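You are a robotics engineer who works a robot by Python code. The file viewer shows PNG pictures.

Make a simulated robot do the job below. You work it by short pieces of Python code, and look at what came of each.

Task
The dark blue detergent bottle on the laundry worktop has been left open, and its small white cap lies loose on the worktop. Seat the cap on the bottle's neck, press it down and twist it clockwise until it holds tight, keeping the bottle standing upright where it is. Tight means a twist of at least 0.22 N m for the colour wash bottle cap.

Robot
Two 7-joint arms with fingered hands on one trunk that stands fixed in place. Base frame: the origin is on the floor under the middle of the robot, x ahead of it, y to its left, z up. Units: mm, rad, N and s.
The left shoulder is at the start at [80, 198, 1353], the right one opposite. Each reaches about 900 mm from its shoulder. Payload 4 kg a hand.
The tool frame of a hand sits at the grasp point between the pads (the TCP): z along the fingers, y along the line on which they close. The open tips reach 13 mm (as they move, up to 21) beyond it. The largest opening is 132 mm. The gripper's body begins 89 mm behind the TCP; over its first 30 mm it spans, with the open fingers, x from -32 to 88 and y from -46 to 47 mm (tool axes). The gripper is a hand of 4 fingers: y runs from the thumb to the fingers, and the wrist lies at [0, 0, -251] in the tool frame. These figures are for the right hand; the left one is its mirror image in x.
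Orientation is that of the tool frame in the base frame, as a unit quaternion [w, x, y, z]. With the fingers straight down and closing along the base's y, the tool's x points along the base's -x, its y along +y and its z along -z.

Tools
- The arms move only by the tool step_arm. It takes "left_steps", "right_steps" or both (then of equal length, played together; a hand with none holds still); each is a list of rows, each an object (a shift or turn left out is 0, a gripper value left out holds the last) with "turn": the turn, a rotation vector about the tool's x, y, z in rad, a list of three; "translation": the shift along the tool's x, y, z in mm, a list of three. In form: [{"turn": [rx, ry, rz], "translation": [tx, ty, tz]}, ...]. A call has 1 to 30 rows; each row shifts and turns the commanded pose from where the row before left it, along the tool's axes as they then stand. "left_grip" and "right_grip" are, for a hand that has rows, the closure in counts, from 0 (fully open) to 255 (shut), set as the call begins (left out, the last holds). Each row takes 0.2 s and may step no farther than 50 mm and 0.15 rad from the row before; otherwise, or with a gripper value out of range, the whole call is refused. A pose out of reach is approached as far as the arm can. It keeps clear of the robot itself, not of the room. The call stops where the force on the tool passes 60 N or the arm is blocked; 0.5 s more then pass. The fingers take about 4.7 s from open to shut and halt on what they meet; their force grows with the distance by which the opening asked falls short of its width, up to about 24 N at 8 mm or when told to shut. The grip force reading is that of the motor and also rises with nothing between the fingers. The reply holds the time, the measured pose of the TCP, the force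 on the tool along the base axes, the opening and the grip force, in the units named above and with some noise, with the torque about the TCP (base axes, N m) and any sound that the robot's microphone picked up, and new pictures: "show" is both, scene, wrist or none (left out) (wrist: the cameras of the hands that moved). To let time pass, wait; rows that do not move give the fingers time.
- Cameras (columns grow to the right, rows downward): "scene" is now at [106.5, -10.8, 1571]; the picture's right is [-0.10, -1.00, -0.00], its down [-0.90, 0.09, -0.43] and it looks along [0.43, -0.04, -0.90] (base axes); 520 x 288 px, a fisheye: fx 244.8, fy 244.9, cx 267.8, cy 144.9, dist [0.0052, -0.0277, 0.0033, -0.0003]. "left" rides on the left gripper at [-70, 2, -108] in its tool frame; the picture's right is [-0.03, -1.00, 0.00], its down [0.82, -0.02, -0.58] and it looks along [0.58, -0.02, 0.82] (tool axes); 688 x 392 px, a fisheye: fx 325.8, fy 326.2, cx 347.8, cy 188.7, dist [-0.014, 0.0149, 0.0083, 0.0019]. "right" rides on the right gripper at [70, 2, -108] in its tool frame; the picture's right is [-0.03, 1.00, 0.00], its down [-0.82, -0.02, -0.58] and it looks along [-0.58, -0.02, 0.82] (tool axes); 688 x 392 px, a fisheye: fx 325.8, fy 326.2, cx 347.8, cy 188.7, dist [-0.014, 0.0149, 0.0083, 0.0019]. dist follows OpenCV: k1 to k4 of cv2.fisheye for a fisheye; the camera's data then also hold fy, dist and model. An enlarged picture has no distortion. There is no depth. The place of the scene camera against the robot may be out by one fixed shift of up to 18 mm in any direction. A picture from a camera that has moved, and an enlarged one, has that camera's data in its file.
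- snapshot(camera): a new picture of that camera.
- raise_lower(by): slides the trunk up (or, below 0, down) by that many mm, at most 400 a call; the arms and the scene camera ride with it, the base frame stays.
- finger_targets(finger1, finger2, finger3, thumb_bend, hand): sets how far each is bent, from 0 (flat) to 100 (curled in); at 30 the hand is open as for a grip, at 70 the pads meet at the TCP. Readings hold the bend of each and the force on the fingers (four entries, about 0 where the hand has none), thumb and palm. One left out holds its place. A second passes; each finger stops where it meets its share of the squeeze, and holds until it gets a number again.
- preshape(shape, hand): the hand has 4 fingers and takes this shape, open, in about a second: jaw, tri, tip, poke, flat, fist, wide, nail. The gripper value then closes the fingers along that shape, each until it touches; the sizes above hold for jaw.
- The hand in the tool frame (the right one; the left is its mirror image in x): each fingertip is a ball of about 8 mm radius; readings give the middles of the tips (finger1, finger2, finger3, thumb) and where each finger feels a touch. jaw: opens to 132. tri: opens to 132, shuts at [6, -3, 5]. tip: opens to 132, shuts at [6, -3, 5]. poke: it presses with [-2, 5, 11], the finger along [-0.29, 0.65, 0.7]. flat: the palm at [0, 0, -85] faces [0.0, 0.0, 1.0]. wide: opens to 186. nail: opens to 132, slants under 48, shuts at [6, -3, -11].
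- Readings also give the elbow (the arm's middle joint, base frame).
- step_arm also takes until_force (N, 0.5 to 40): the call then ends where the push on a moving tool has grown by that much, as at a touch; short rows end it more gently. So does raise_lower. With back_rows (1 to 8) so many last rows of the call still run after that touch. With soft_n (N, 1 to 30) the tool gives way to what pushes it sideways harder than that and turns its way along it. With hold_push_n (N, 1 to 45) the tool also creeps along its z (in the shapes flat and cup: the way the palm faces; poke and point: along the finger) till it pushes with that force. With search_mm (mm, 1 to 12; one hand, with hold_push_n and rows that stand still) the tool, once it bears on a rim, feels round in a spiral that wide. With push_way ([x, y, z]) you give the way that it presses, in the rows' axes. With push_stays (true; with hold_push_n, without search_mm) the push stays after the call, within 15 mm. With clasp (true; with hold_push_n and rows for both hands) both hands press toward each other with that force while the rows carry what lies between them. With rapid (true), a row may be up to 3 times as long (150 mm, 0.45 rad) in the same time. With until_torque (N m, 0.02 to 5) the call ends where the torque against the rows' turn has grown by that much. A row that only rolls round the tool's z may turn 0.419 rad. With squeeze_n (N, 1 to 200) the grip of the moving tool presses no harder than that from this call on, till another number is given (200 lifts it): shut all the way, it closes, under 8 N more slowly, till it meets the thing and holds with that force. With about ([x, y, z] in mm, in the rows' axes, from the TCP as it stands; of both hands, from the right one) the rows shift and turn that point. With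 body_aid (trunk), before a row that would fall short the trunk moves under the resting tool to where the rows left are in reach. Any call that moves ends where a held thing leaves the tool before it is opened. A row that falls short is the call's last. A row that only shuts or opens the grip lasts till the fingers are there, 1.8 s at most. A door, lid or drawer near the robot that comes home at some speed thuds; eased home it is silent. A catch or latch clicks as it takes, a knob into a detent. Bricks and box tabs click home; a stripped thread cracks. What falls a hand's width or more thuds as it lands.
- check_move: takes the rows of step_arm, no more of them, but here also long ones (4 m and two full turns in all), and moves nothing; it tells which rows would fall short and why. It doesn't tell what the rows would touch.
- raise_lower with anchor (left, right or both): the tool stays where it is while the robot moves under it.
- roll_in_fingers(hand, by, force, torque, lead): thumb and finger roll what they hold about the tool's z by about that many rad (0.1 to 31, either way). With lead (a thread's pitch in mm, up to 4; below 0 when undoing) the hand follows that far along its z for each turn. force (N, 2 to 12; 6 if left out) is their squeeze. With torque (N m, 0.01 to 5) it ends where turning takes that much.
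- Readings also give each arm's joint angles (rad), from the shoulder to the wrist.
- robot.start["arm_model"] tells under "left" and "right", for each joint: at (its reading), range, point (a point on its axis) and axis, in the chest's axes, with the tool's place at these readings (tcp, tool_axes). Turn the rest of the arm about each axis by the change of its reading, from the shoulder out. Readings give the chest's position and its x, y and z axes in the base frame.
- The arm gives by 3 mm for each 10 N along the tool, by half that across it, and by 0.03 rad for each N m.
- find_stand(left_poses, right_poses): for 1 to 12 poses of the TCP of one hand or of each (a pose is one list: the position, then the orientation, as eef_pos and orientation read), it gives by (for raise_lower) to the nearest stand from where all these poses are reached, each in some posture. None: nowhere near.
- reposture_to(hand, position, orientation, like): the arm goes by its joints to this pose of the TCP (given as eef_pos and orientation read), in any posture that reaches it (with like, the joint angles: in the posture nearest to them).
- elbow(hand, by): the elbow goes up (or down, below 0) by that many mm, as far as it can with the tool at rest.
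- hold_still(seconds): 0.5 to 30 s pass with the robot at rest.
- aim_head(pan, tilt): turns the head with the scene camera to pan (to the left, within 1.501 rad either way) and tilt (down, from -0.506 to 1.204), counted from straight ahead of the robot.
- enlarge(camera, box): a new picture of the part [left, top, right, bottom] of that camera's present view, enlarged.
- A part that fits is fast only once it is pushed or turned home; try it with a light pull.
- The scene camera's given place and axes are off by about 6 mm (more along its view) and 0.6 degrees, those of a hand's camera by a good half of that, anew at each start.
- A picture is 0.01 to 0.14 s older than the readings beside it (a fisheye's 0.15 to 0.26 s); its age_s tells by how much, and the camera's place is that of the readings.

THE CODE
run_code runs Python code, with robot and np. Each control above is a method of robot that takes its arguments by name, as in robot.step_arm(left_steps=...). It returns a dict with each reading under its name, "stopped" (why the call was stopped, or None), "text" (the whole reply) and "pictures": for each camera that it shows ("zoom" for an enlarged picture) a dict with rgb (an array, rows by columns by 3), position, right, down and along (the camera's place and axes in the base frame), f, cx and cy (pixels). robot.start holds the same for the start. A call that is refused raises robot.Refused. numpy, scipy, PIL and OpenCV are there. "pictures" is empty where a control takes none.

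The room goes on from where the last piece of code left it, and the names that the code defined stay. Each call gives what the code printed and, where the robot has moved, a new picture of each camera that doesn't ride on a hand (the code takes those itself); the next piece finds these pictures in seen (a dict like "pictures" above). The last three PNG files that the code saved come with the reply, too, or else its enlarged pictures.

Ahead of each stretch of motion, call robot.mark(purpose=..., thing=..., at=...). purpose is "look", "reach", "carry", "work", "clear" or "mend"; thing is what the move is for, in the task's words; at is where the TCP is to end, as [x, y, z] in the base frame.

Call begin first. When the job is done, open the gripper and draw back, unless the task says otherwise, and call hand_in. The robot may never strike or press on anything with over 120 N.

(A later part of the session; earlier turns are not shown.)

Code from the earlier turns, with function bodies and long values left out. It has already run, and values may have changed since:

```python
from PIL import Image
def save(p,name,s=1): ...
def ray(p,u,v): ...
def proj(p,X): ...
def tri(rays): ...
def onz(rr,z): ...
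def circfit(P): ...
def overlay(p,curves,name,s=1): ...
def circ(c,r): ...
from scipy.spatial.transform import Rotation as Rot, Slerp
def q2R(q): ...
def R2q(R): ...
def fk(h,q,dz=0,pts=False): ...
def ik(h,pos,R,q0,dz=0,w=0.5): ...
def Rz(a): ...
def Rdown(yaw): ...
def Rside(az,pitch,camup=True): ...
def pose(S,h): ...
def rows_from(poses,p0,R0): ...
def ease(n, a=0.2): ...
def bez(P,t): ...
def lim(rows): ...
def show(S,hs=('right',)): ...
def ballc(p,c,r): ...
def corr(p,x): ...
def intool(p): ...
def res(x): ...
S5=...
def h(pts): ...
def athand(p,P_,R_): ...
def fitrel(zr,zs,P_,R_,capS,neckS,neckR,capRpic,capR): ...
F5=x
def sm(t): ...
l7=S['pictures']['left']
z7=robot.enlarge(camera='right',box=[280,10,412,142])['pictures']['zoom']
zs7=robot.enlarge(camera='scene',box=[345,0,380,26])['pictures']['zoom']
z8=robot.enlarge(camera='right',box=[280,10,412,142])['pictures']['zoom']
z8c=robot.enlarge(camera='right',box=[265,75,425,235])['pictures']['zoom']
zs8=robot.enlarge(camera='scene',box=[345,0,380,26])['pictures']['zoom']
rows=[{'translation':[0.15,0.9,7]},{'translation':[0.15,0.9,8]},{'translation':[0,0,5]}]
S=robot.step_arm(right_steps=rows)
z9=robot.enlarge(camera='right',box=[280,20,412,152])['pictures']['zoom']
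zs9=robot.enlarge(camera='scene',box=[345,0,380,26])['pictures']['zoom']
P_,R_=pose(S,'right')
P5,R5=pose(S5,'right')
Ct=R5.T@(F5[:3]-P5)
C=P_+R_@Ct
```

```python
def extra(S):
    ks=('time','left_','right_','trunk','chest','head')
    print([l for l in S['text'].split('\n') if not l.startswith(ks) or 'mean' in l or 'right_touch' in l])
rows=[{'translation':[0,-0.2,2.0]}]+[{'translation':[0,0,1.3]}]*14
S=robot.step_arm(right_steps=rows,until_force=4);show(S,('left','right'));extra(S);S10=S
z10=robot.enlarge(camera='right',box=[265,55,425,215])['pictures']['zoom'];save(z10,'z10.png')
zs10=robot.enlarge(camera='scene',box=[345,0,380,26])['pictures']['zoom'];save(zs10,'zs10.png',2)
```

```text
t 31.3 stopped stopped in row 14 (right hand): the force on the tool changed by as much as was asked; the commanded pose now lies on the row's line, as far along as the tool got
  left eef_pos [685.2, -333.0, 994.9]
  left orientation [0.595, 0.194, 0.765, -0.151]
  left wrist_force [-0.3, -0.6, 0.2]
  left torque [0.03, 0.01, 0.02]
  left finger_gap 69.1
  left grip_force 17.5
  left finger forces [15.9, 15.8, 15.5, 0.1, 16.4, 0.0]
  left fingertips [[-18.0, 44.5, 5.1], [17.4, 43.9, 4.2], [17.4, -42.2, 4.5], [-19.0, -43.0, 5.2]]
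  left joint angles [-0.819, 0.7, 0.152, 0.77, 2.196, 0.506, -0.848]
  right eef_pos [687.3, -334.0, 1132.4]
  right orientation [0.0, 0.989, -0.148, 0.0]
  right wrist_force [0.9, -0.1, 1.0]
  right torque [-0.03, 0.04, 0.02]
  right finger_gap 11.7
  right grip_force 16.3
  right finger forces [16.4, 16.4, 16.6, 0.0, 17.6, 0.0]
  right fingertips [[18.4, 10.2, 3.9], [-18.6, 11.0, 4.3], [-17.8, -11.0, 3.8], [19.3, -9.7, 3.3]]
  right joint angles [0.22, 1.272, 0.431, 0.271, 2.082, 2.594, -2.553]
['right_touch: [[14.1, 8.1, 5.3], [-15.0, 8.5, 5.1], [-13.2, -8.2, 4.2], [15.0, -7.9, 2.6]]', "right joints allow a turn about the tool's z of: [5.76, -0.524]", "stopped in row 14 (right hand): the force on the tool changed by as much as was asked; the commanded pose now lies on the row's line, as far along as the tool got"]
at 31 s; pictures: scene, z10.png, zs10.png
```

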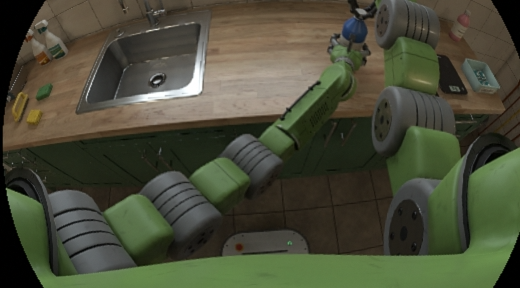

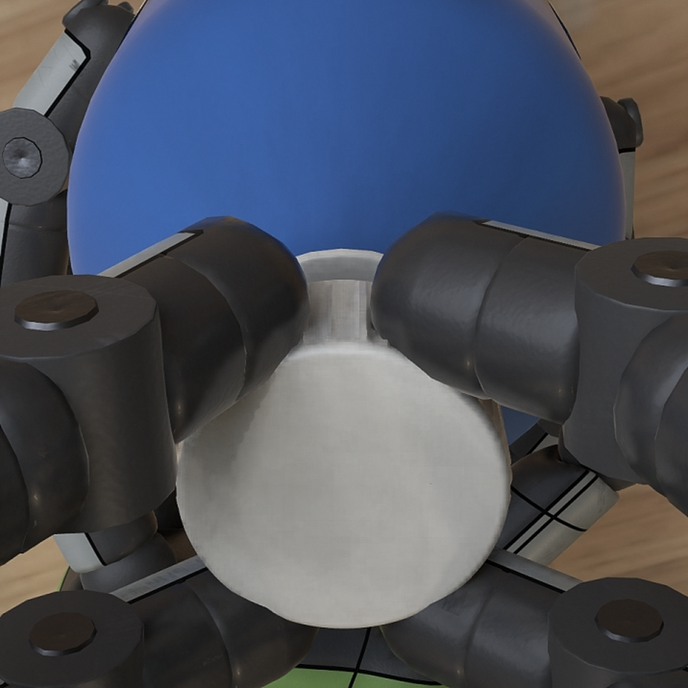

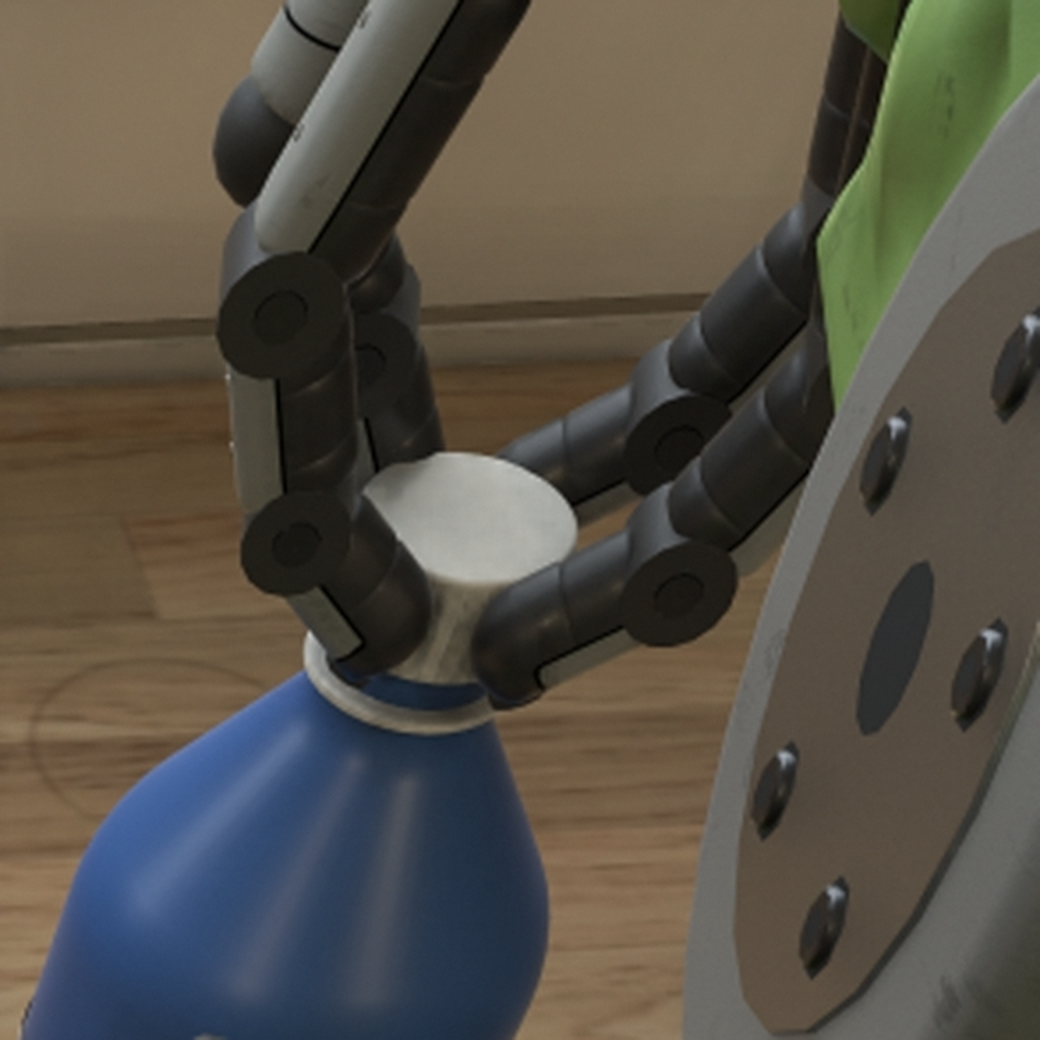

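```python
robot.mark(purpose='work',thing='small white cap',at=[687,-334,1128])
rows=[{'turn':[0,0,0.0]},{'turn':[0,0,0.1]}]+[{'turn':[0,0,0.18]}]*28
print(robot.check_move(right_steps=rows)['text'])
S=robot.step_arm(right_steps=rows,hold_push_n=8,until_torque=0.14);show(S,('left','right'));extra(S);S11=S
z11=robot.enlarge(camera='right',box=[265,55,425,215])['pictures']['zoom'];save(z11,'z11.png')
zs11=robot.enlarge(camera='scene',box=[345,0,380,26])['pictures']['zoom'];save(zs11,'zs11.png',2)
l11=robot.snapshot(camera='left')['pictures']['left'];save(l11,'l11.png',2)
```

```text
every row is in reach
right fingertips at the last pose, as now bent (base frame): [[707.0, -328.0, 1129.0], [683.0, -355.0, 1129.0], [667.0, -340.0, 1129.0], [691.0, -312.0, 1129.0]]
t 37.4 stopped stopped in row 28 (right hand): the torque grew by the amount asked; the commanded pose is now the measured one
  left eef_pos [685.7, -333.2, 994.9]
  left orientation [0.594, 0.193, 0.766, -0.151]
  left wrist_force [2.1, -0.7, -0.2]
  left torque [0.04, -0.01, 0.16]
  left finger_gap 69.0
  left grip_force 18.0
  left finger forces [16.3, 16.2, 16.0, 0.0, 16.1, 0.0]
  left fingertips [[-18.0, 44.5, 5.1], [17.4, 43.9, 4.2], [17.4, -42.2, 4.5], [-18.4, -42.2, 4.7]]
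  left joint angles [-0.82, 0.707, 0.147, 0.764, 2.187, 0.506, -0.838]
  right eef_pos [688.7, -333.3, 1129.8]
  right orientation [0.002, 0.732, 0.681, -0.001]
  right wrist_force [-1.5, 0.0, 3.0]
  right torque [-0.09, -0.02, -0.15]
  right finger_gap 11.9
  right grip_force 16.0
  right finger forces [15.8, 20.0, 17.7, 0.1, 21.0, 0.0]
  right fingertips [[18.4, 10.2, 3.9], [-18.6, 11.0, 4.3], [-17.8, -11.0, 3.8], [19.3, -9.3, 4.1]]
  right joint angles [0.218, 1.304, 0.19, 0.574, 1.838, 2.866, 1.693]
['right_touch: [[15.0, 7.8, 4.9], [-14.5, 8.1, 5.5], [-15.5, -8.2, 5.6], [14.4, -7.7, 2.9]]', "right joints allow a turn about the tool's z of: [1.222, -5.061]", 'stopped in row 28 (right hand): the torque grew by the amount asked; the commanded pose is now the measured one']
at 37 s; pictures: scene, z11.png, zs11.png, l11.png
```

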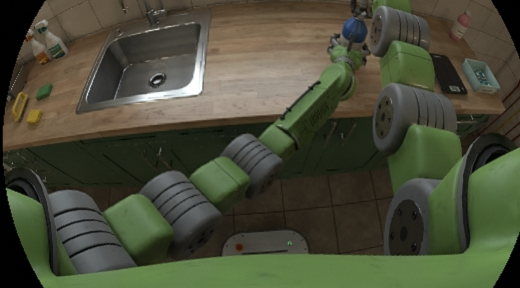

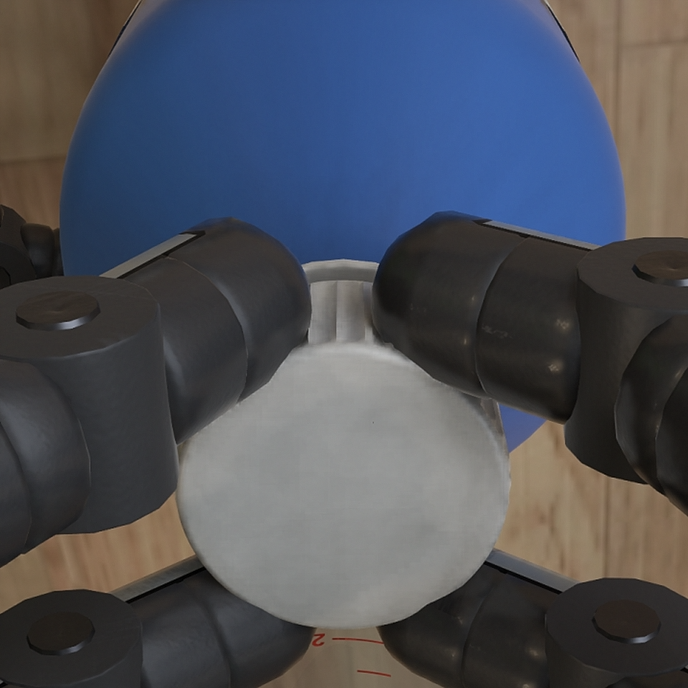

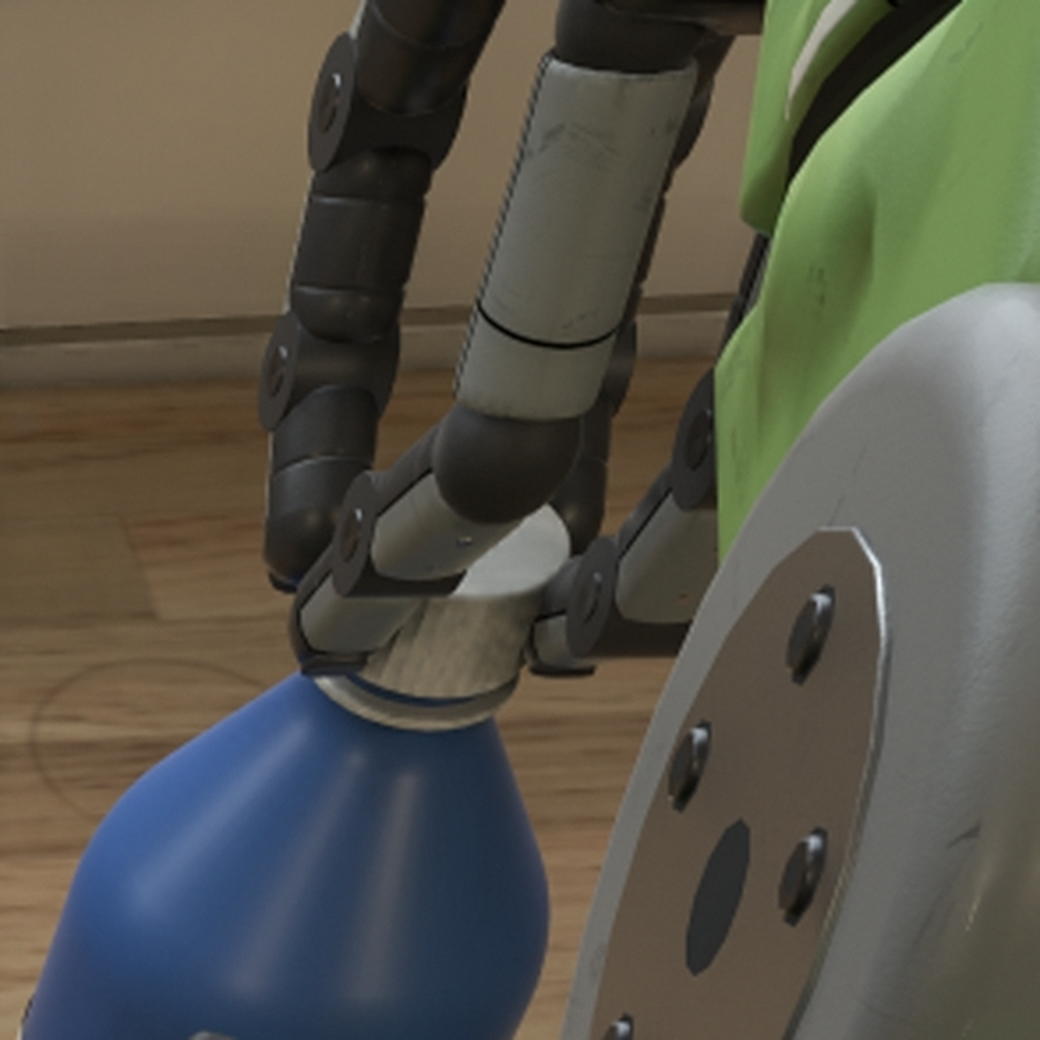

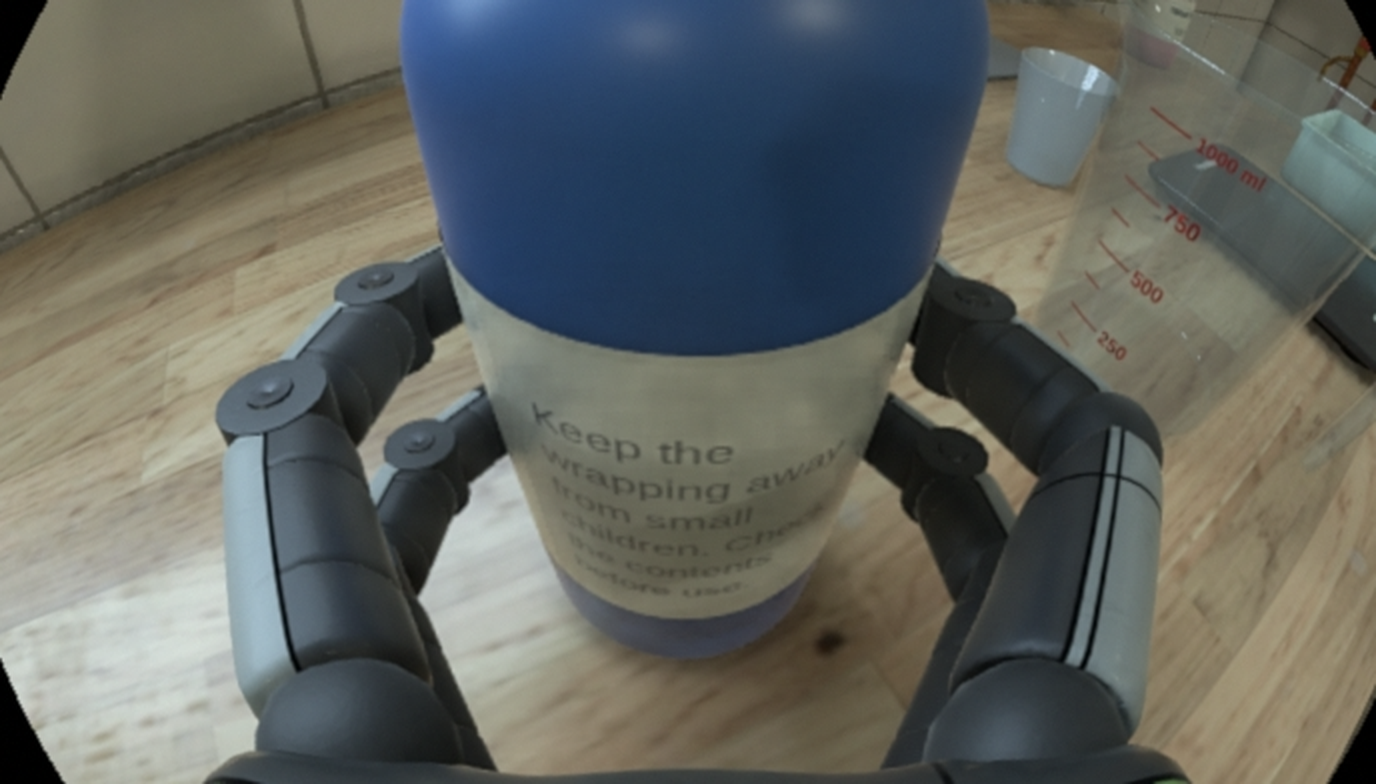

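```python
rows=[{'turn':[0,0,0.045]}]*22
S=robot.step_arm(right_steps=rows,hold_push_n=8,until_torque=0.17);show(S,('left','right'));extra(S);S12=S
print('turned',Rot.from_matrix(pose(S11,'right')[1].T@pose(S,'right')[1]).as_rotvec())
z12=robot.enlarge(camera='right',box=[265,55,425,215])['pictures']['zoom'];save(z12,'z12.png')
zs12=robot.enlarge(camera='scene',box=[345,0,380,26])['pictures']['zoom'];save(zs12,'zs12.png',2)
l12=robot.snapshot(camera='left')['pictures']['left'];save(l12,'l12.png',2)
```

```text
t 38.6 stopped stopped in row 4 (right hand): the torque grew by the amount asked; the commanded pose is now the measured one
  left eef_pos [685.0, -332.7, 995.2]
  left orientation [0.595, 0.194, 0.765, -0.151]
  left wrist_force [0.5, 0.8, 0.9]
  left torque [0.06, 0.0, -0.11]
  left finger_gap 69.0
  left grip_force 18.0
  left finger forces [16.6, 16.6, 15.8, 0.0, 16.2, 0.0]
  left fingertips [[-18.0, 44.5, 5.1], [17.4, 43.9, 4.2], [17.4, -42.2, 4.5], [-18.4, -42.2, 4.7]]
  left joint angles [-0.817, 0.707, 0.148, 0.761, 2.201, 0.497, -0.848]
  right eef_pos [689.1, -333.4, 1129.8]
  right orientation [0.004, 0.758, 0.652, 0.0]
  right wrist_force [-1.5, -0.4, 2.6]
  right torque [-0.07, 0.03, 0.11]
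  right finger_gap 12.0
  right grip_force 15.8
  right finger forces [17.5, 16.8, 20.3, 0.0, 19.9, 0.1]
  right fingertips [[18.4, 10.2, 3.9], [-18.6, 11.0, 4.3], [-17.8, -11.0, 3.8], [18.1, -11.3, 3.8]]
  right joint angles [0.218, 1.309, 0.168, 0.599, 1.824, 2.88, 1.759]
['right_touch: [[13.9, 7.8, 4.3], [-15.1, 7.8, 4.3], [-13.5, -7.9, 6.3], [15.1, -8.1, 4.3]]', "right joints allow a turn about the tool's z of: [1.222, -5.061]", 'stopped in row 4 (right hand): the torque grew by the amount asked; the commanded pose is now the measured one']
turned [-0.004 -0.001  0.078]
at 39 s; pictures: scene, z12.png, zs12.png, l12.png
```

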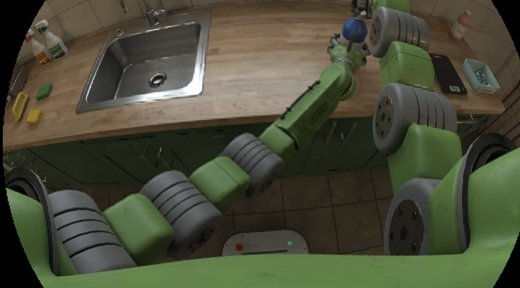

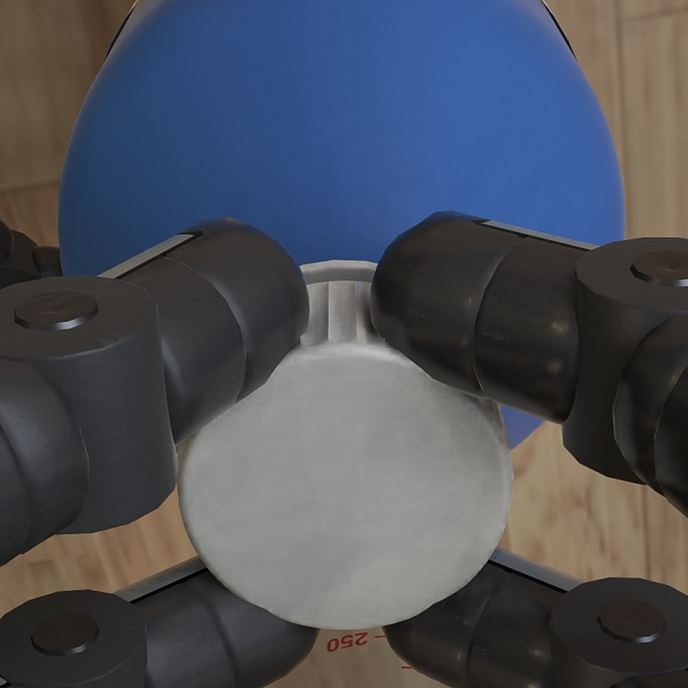

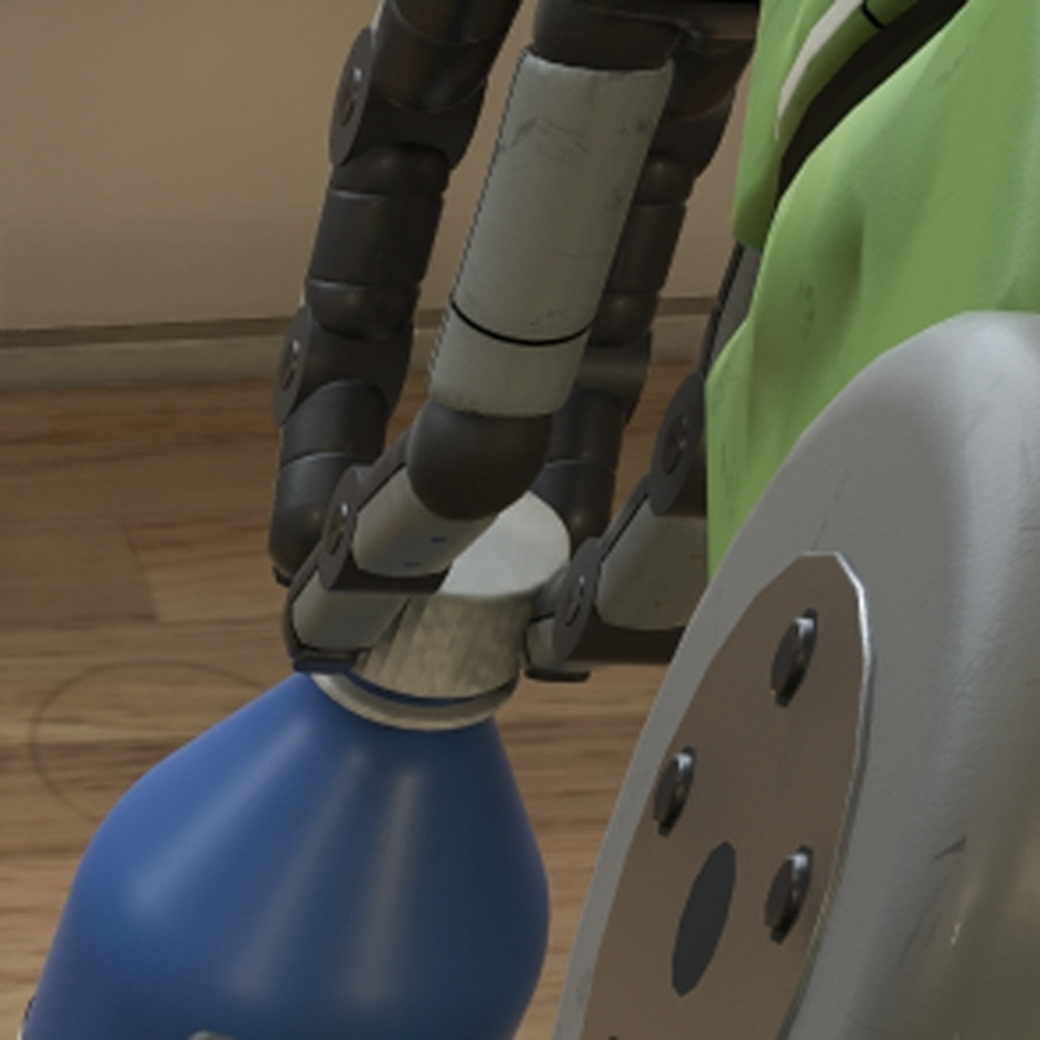

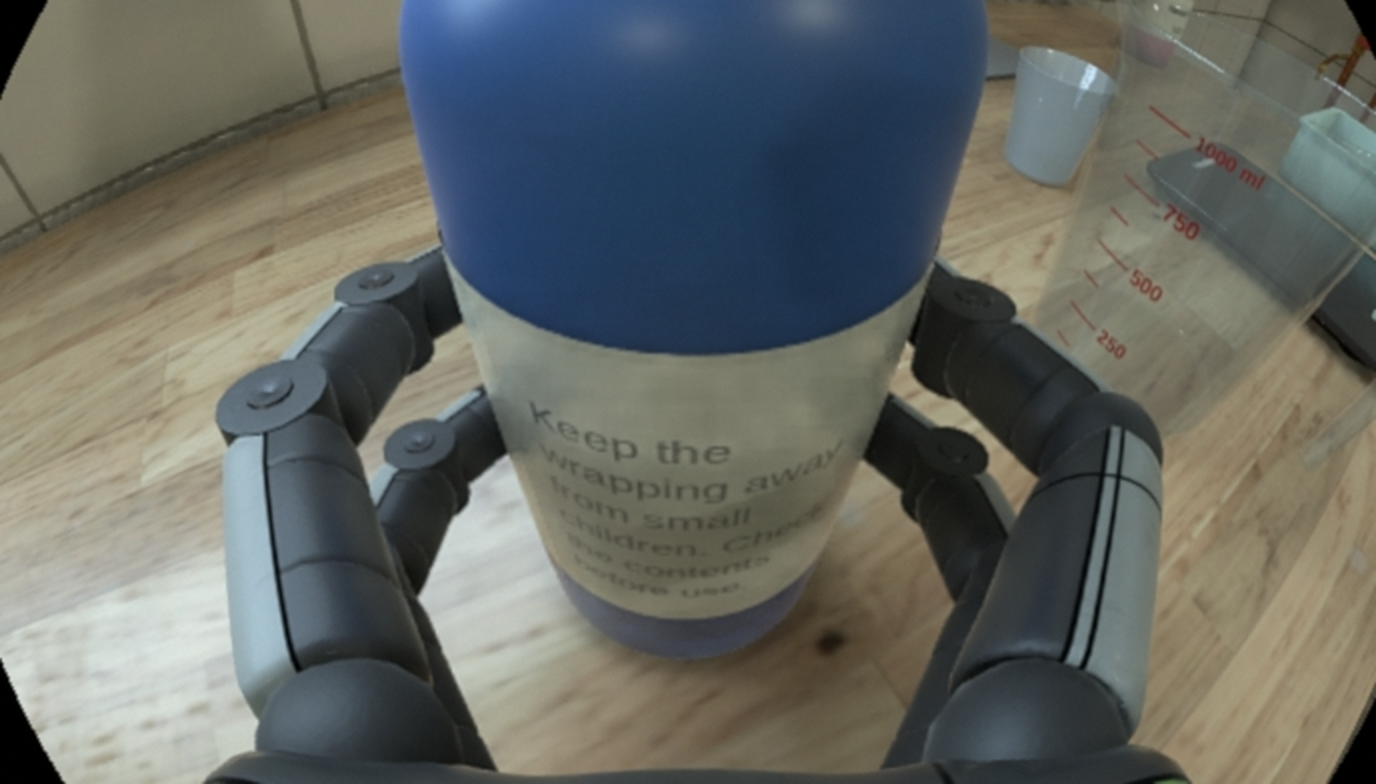

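```python
rows=[{'turn':[0,0,0.02]}]*26
S=robot.step_arm(right_steps=rows,hold_push_n=8,until_torque=0.22);show(S,('left','right'));extra(S);S13=S
print('turned',Rot.from_matrix(pose(S12,'right')[1].T@pose(S,'right')[1]).as_rotvec())
z13=robot.enlarge(camera='right',box=[265,55,425,215])['pictures']['zoom'];save(z13,'z13.png')
zs13=robot.enlarge(camera='scene',box=[345,0,380,26])['pictures']['zoom'];save(zs13,'zs13.png',2)
l13=robot.snapshot(camera='left')['pictures']['left'];save(l13,'l13.png',2)
```

```text
t 39.9 stopped stopped in row 4 (right hand): the torque grew by the amount asked; the commanded pose is now the measured one
  left eef_pos [685.2, -332.9, 995.1]
  left orientation [0.594, 0.198, 0.764, -0.154]
  left wrist_force [1.4, 0.5, 1.1]
  left torque [0.01, 0.03, -0.2]
  left finger_gap 69.0
  left grip_force 17.7
  left finger forces [16.9, 16.9, 15.8, 0.0, 16.2, 0.1]
  left fingertips [[-18.0, 44.5, 5.1], [17.4, 43.9, 4.2], [17.4, -42.2, 4.5], [-18.4, -42.2, 4.7]]
  left joint angles [-0.815, 0.703, 0.155, 0.759, 2.218, 0.489, -0.864]
  right eef_pos [688.6, -335.0, 1130.4]
  right orientation [0.006, 0.771, 0.637, 0.0]
  right wrist_force [-2.0, -0.8, 1.2]
  right torque [-0.04, 0.01, 0.19]
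  right finger_gap 12.4
  right grip_force 16.0
  right finger forces [19.1, 15.7, 23.5, 0.0, 19.5, 0.0]
  right fingertips [[18.4, 10.2, 3.9], [-18.6, 11.0, 4.3], [-17.8, -11.0, 3.8], [18.1, -11.3, 3.8]]
  right joint angles [0.218, 1.307, 0.164, 0.607, 1.815, 2.885, 1.794]
['right_touch: [[13.5, 8.3, 5.1], [-14.7, 8.3, 3.3], [-14.6, -8.2, 7.0], [15.3, -8.5, 4.4]]', "right joints allow a turn about the tool's z of: [1.047, -5.236]", 'stopped in row 4 (right hand): the torque grew by the amount asked; the commanded pose is now the measured one']
turned [-0.003 -0.003  0.04 ]
at 40 s; pictures: scene, z13.png, zs13.png, l13.png
```

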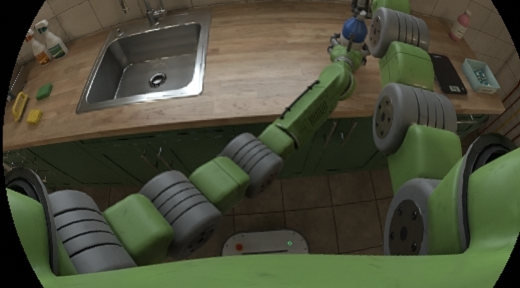

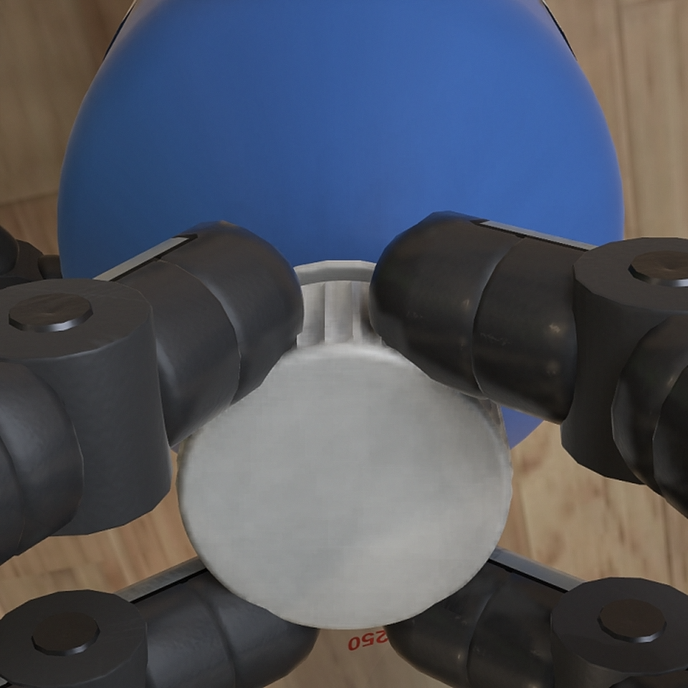

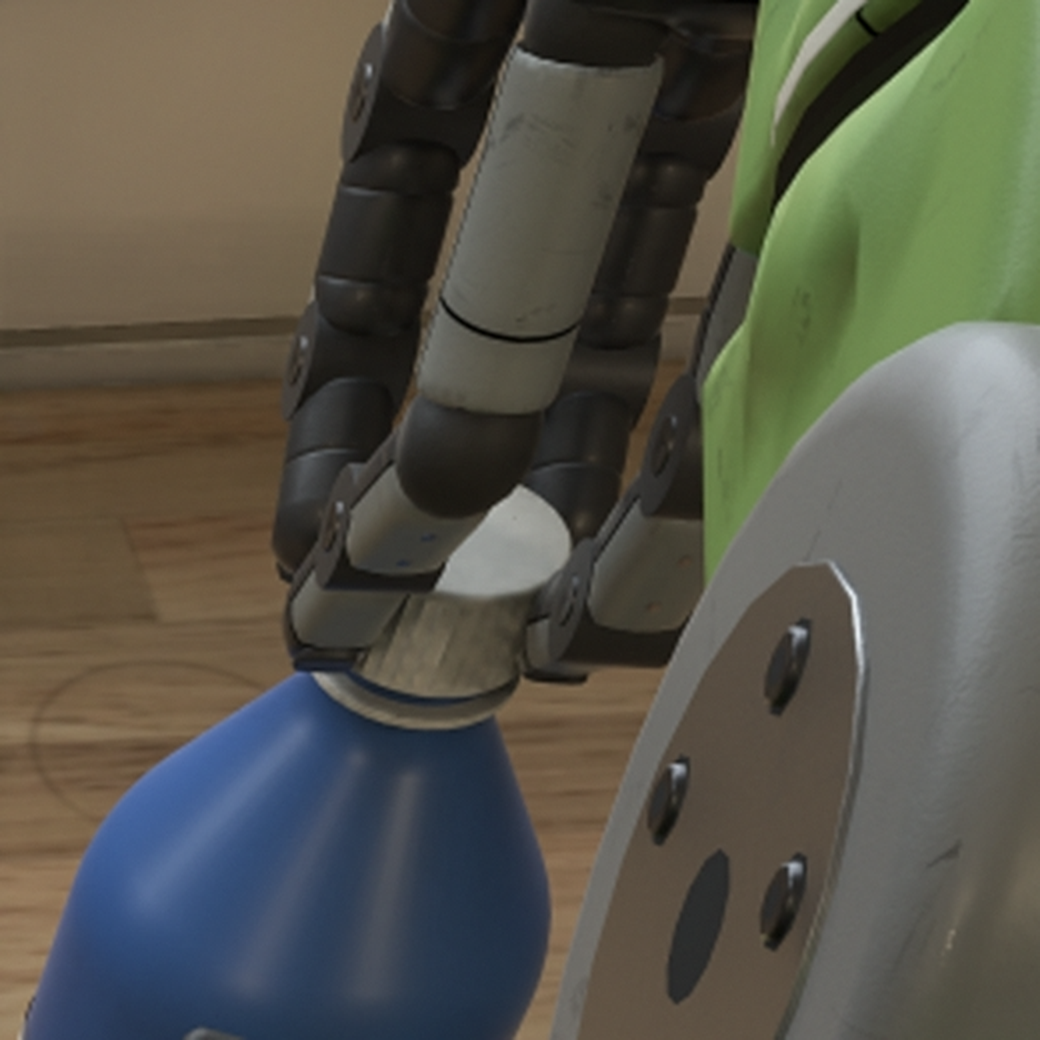

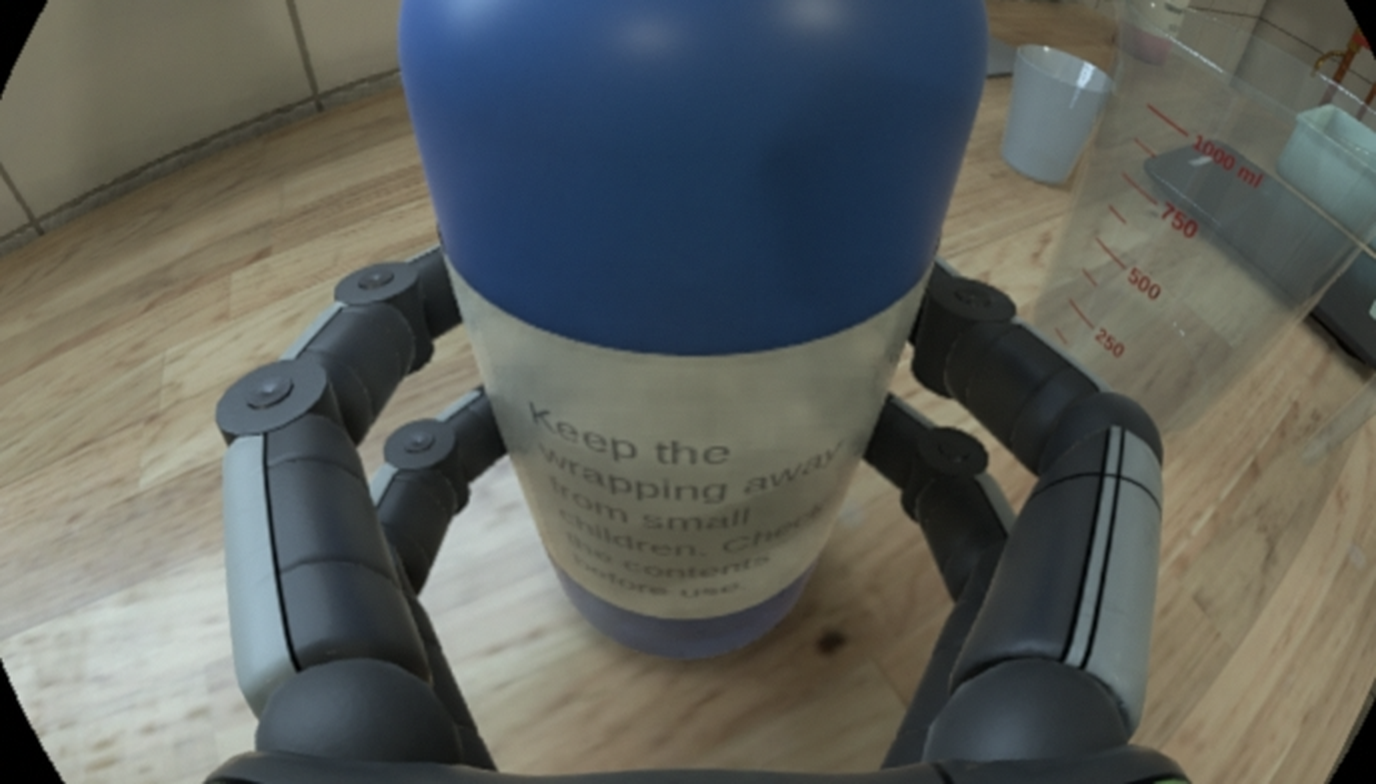

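```python
rows=[{'turn':[0,0,0.02]}]*2+[{'turn':[0,0,0]}]*2
S=robot.step_arm(right_steps=rows,hold_push_n=8);show(S,('left','right'));extra(S);S14=S
print('turned',Rot.from_matrix(pose(S13,'right')[1].T@pose(S,'right')[1]).as_rotvec())
z14=robot.enlarge(camera='right',box=[265,55,425,215])['pictures']['zoom'];save(z14,'z14.png')
zs14=robot.enlarge(camera='scene',box=[345,0,380,26])['pictures']['zoom'];save(zs14,'zs14.png',2)
Image.fromarray(np.vstack([z['rgb'][255:360,270:420] for z in (z10,z11,z12,z13,z14)])).resize((450,1575),Image.LANCZOS).save('ribs.png')
```

```text
t 41.3 stopped None
  left eef_pos [685.2, -332.8, 995.0]
  left orientation [0.594, 0.199, 0.764, -0.155]
  left wrist_force [2.8, 1.5, 0.0]
  left torque [-0.01, 0.04, -0.27]
  left finger_gap 69.0
  left grip_force 18.2
  left finger forces [17.0, 16.9, 15.8, 0.0, 16.3, 0.1]
  left fingertips [[-18.0, 44.5, 5.1], [17.4, 43.9, 4.2], [17.4, -42.2, 4.5], [-18.4, -42.2, 4.7]]
  left joint angles [-0.813, 0.707, 0.152, 0.754, 2.22, 0.482, -0.864]
  right eef_pos [688.5, -334.9, 1130.1]
  right orientation [0.007, 0.782, 0.624, 0.001]
  right wrist_force [-2.1, -0.6, 7.4]
  right torque [-0.05, 0.06, 0.28]
  right finger_gap 12.5
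  right grip_force 15.6
  right finger forces [24.7, 15.5, 30.6, 0.0, 20.1, 0.0]
  right fingertips [[18.4, 10.2, 3.9], [-18.6, 11.0, 4.3], [-17.8, -11.0, 3.8], [18.1, -11.3, 3.8]]
  right joint angles [0.216, 1.309, 0.152, 0.62, 1.819, 2.882, 1.831]
['left_mean force: [1.93, 0.84, 0.83]', 'right_mean force: [-1.52, -0.43, 6.85]', 'right_touch: [[13.7, 8.0, 6.3], [-14.6, 8.5, 3.5], [-14.4, -7.6, 7.3], [14.5, -7.7, 3.9]]', "right joints allow a turn about the tool's z of: [1.047, -5.236]"]
turned [-0.003  0.     0.034]
at 41 s; pictures: scene, z14.png, zs14.png, ribs.png
```

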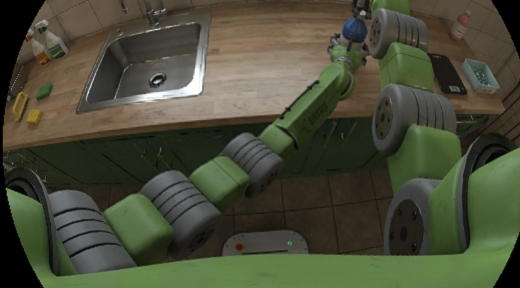

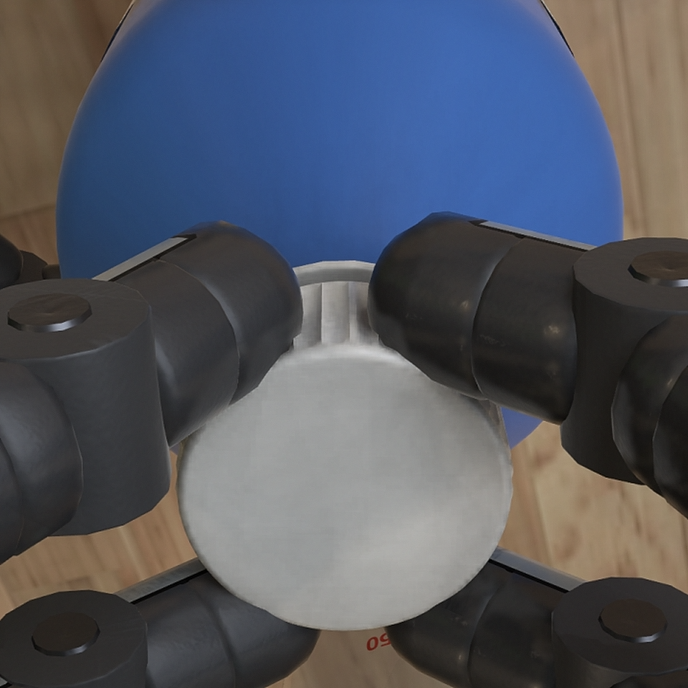

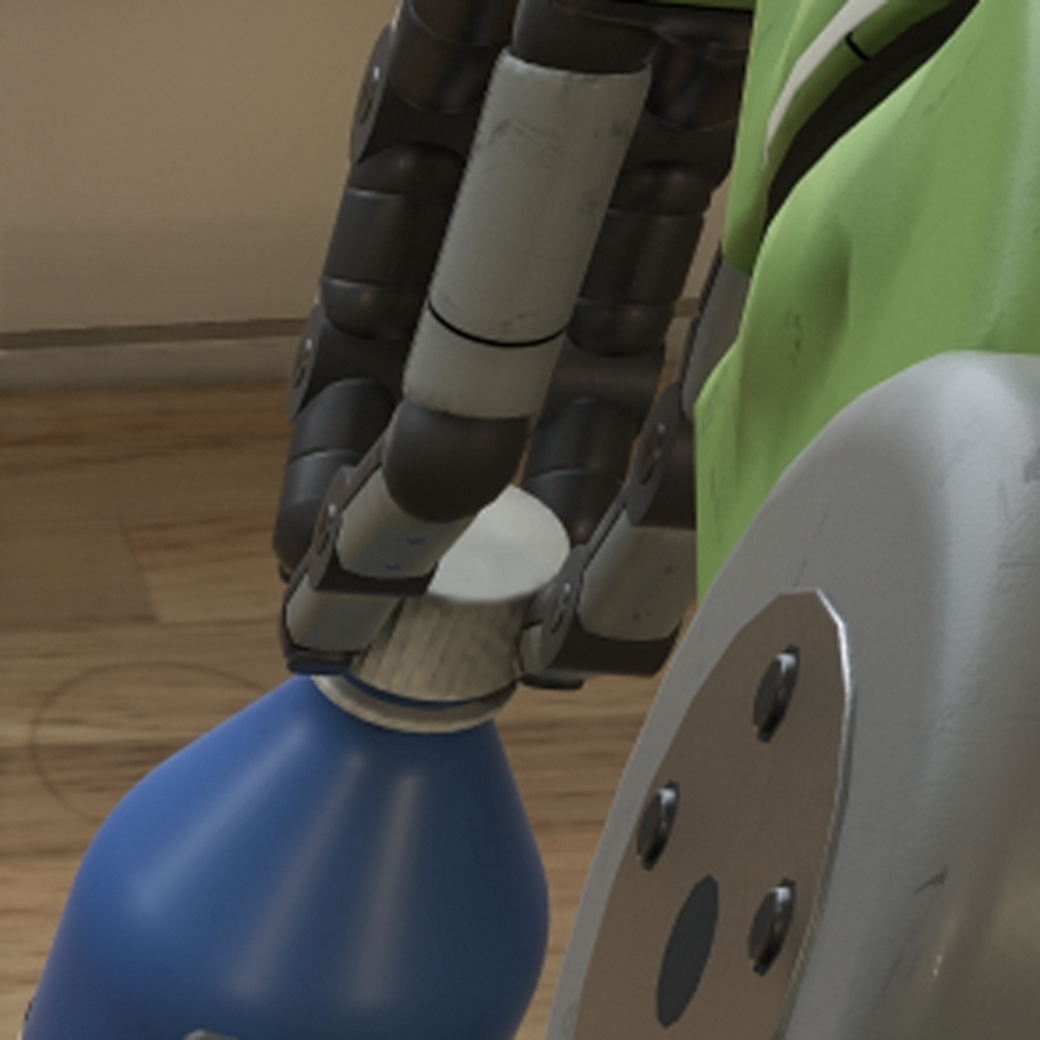

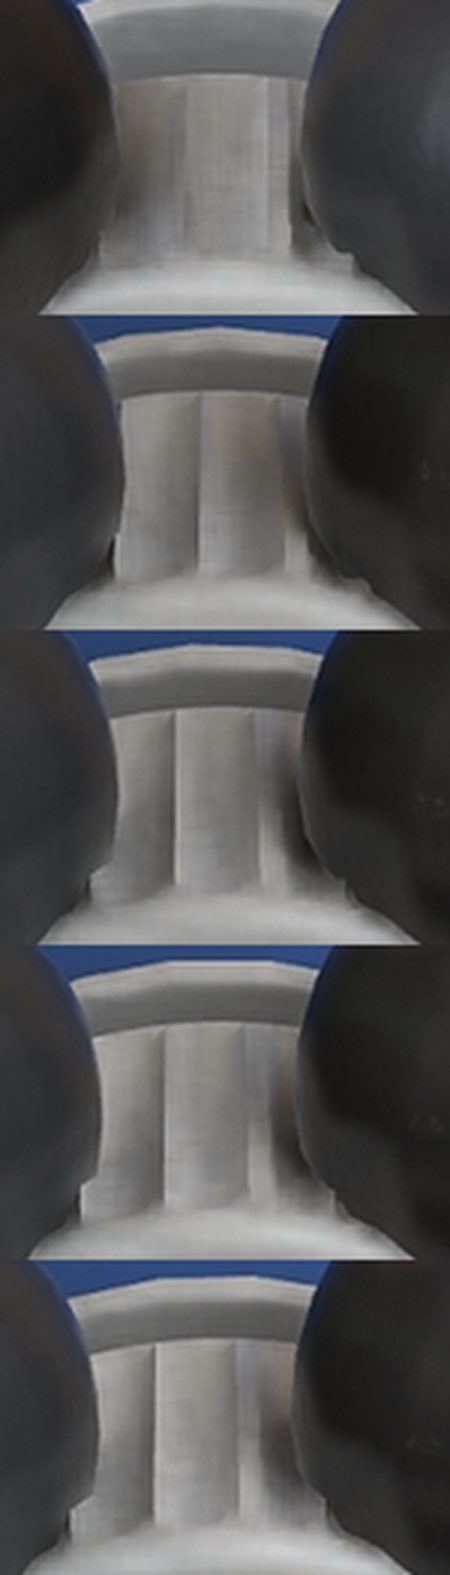

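```python
robot.mark(purpose='work',thing='small white cap',at=[688.5,-335,1132])
S=robot.step_arm(right_steps=[{'translation':[0,0,-1.2]}]*3);show(S,('left','right'));extra(S);S15=S
zs15=robot.enlarge(camera='scene',box=[345,0,380,26])['pictures']['zoom'];save(zs15,'zs15.png',2)
if S['right_wrist_force'][2]<-1.5:
    robot.mark(purpose='clear',thing='small white cap',at=[640,-440,1198])
    S=robot.step_arm(right_steps=[{'translation':[0,0,0]}],right_grip=150);show(S,('left','right'));extra(S)
    zs16=robot.enlarge(camera='scene',box=[345,0,380,26])['pictures']['zoom'];save(zs16,'zs16.png',2)
    z16=robot.enlarge(camera='right',box=[265,55,425,215])['pictures']['zoom'];save(z16,'z16.png')
```

```text
t 42.4 stopped None
  left eef_pos [685.1, -333.1, 995.0]
  left orientation [0.594, 0.199, 0.764, -0.155]
  left wrist_force [1.4, 0.6, 2.5]
  left torque [-0.03, -0.01, -0.29]
  left finger_gap 69.0
  left grip_force 17.9
  left finger forces [16.9, 17.1, 15.9, 0.0, 16.5, 0.0]
  left fingertips [[-18.0, 44.5, 5.1], [17.4, 43.9, 4.2], [17.4, -42.2, 4.5], [-18.4, -42.2, 4.7]]
  left joint angles [-0.813, 0.707, 0.147, 0.754, 2.213, 0.478, -0.853]
  right eef_pos [688.2, -335.1, 1130.2]
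  right orientation [0.006, 0.782, 0.623, 0.001]
  right wrist_force [-1.0, -0.5, 1.5]
  right torque [-0.02, -0.02, 0.29]
  right finger_gap 12.5
  right grip_force 15.6
  right finger forces [23.0, 15.5, 28.0, 0.0, 19.6, 0.0]
  right fingertips [[18.4, 10.2, 3.9], [-18.6, 11.0, 4.3], [-17.8, -11.0, 3.8], [18.1, -11.3, 3.8]]
  right joint angles [0.216, 1.286, 0.199, 0.586, 1.845, 2.852, 1.861]
['right_touch: [[14.8, 8.3, 6.1], [-15.2, 8.4, 3.9], [-13.6, -8.4, 6.6], [14.9, -8.1, 3.8]]', "right joints allow a turn about the tool's z of: [1.047, -5.236]"]
at 42 s; pictures: scene, zs15.png
```

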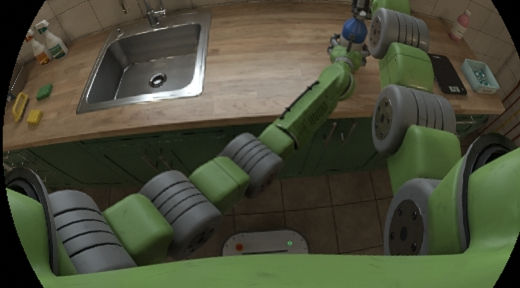

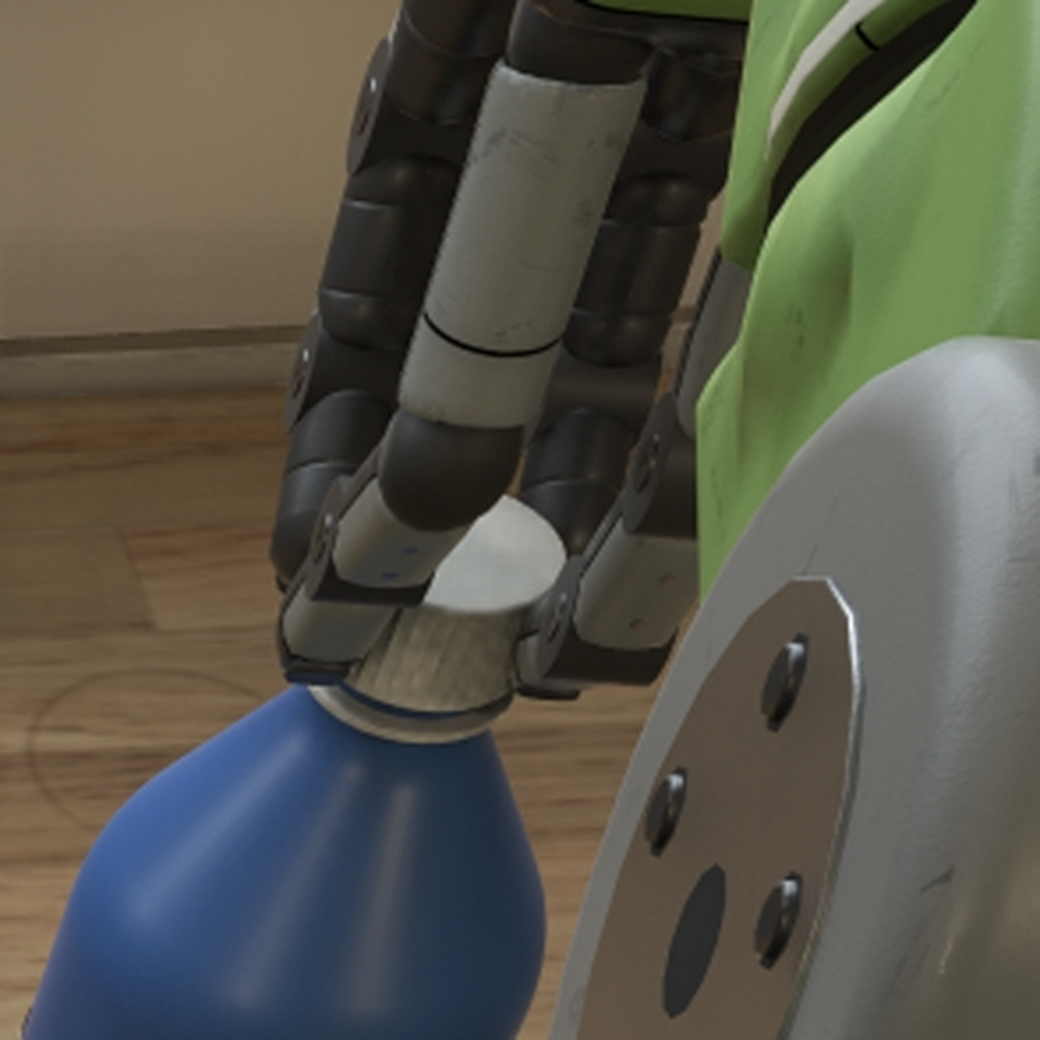

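```python
robot.mark(purpose='clear',thing='small white cap',at=[645,-425,1195])
S=robot.step_arm(right_steps=[{'translation':[0,0,0]}],right_grip=150);show(S,('left','right'));extra(S)
zs16=robot.enlarge(camera='scene',box=[345,0,380,26])['pictures']['zoom'];save(zs16,'zs16.png',2)
z16=robot.enlarge(camera='right',box=[265,55,425,215])['pictures']['zoom'];save(z16,'z16.png')
P_,R_=pose(S,'right');pl,Rl=pose(S,'left')
n=8
pathR=[(bez([P_,P_+[-3,0,60],[675,-350,1197],[645,-425,1195]],t),R_) for t in ease(n,0.35)]
pathL=[(pl-Rl[:,2]*130*t,Rl) for t in ease(7,0.35)]
Z={'translation':[0,0,0]}
rowsR=rows_from(pathR,P_,R_)+[Z]*7;rowsL=[Z]*n+rows_from(pathL,pl,Rl)
print(lim(rowsR),lim(rowsL));print([a for a,b in pathR])
print(robot.check_move(right_steps=rowsR,left_steps=rowsL)['text'])
```

```text
t 43.8 stopped None
  left eef_pos [685.1, -333.2, 995.0]
  left orientation [0.595, 0.197, 0.765, -0.152]
  left wrist_force [-0.7, -0.4, 2.3]
  left torque [0.01, -0.02, -0.04]
  left finger_gap 69.0
  left grip_force 17.8
  left finger forces [16.5, 16.6, 16.4, 0.0, 16.6, 0.1]
  left fingertips [[-18.0, 44.5, 5.1], [17.4, 43.9, 4.2], [17.4, -42.2, 4.5], [-18.4, -42.2, 4.7]]
  left joint angles [-0.817, 0.709, 0.143, 0.757, 2.199, 0.489, -0.845]
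  right eef_pos [689.7, -334.8, 1128.4]
  right orientation [0.006, 0.786, 0.618, 0.0]
  right wrist_force [0.5, -0.1, -0.3]
  right torque [0.04, 0.02, 0.03]
  right finger_gap 54.8
  right grip_force 0.1
  right finger forces [0.1, 0.0, 0.0, 0.0, 0.0, 0.0]
  right fingertips [[17.6, 36.2, 5.5], [-17.9, 34.2, 4.6], [-17.5, -36.7, 4.3], [18.8, -35.4, 5.0]]
  right joint angles [0.216, 1.285, 0.199, 0.588, 1.843, 2.855, 1.868]
['left_mean force: [0.4, 0.67, 1.86]', 'right_mean force: [-0.43, -0.43, 1.64]', "right joints allow a turn about the tool's z of: [1.047, -5.236]"]
Traceback (most recent call last):
  File "code32", line 12, in <module>
    print(lim(rowsR),lim(rowsL));print([a for a,b in pathR])
          ~~~^^^^^^^
  File "code11", line 11, in lim
    def lim(rows): return max(np.linalg.norm(x['translation']) for x in rows),max(np.linalg.norm(x['turn']) for x in rows),len(rows)
                                                                              ~~~^^^^^^^^^^^^^^^^^^^^^^^^^^^^^^^^^^^^^^^^^
  File "code11", line 11, in <genexpr>
    def lim(rows): return max(np.linalg.norm(x['translation']) for x in rows),max(np.linalg.norm(x['turn']) for x in rows),len(rows)
                                                                                                 ~^^^^^^^^
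KeyError: 'turn'
at 44 s; pictures: scene, zs16.png, z16.png
```

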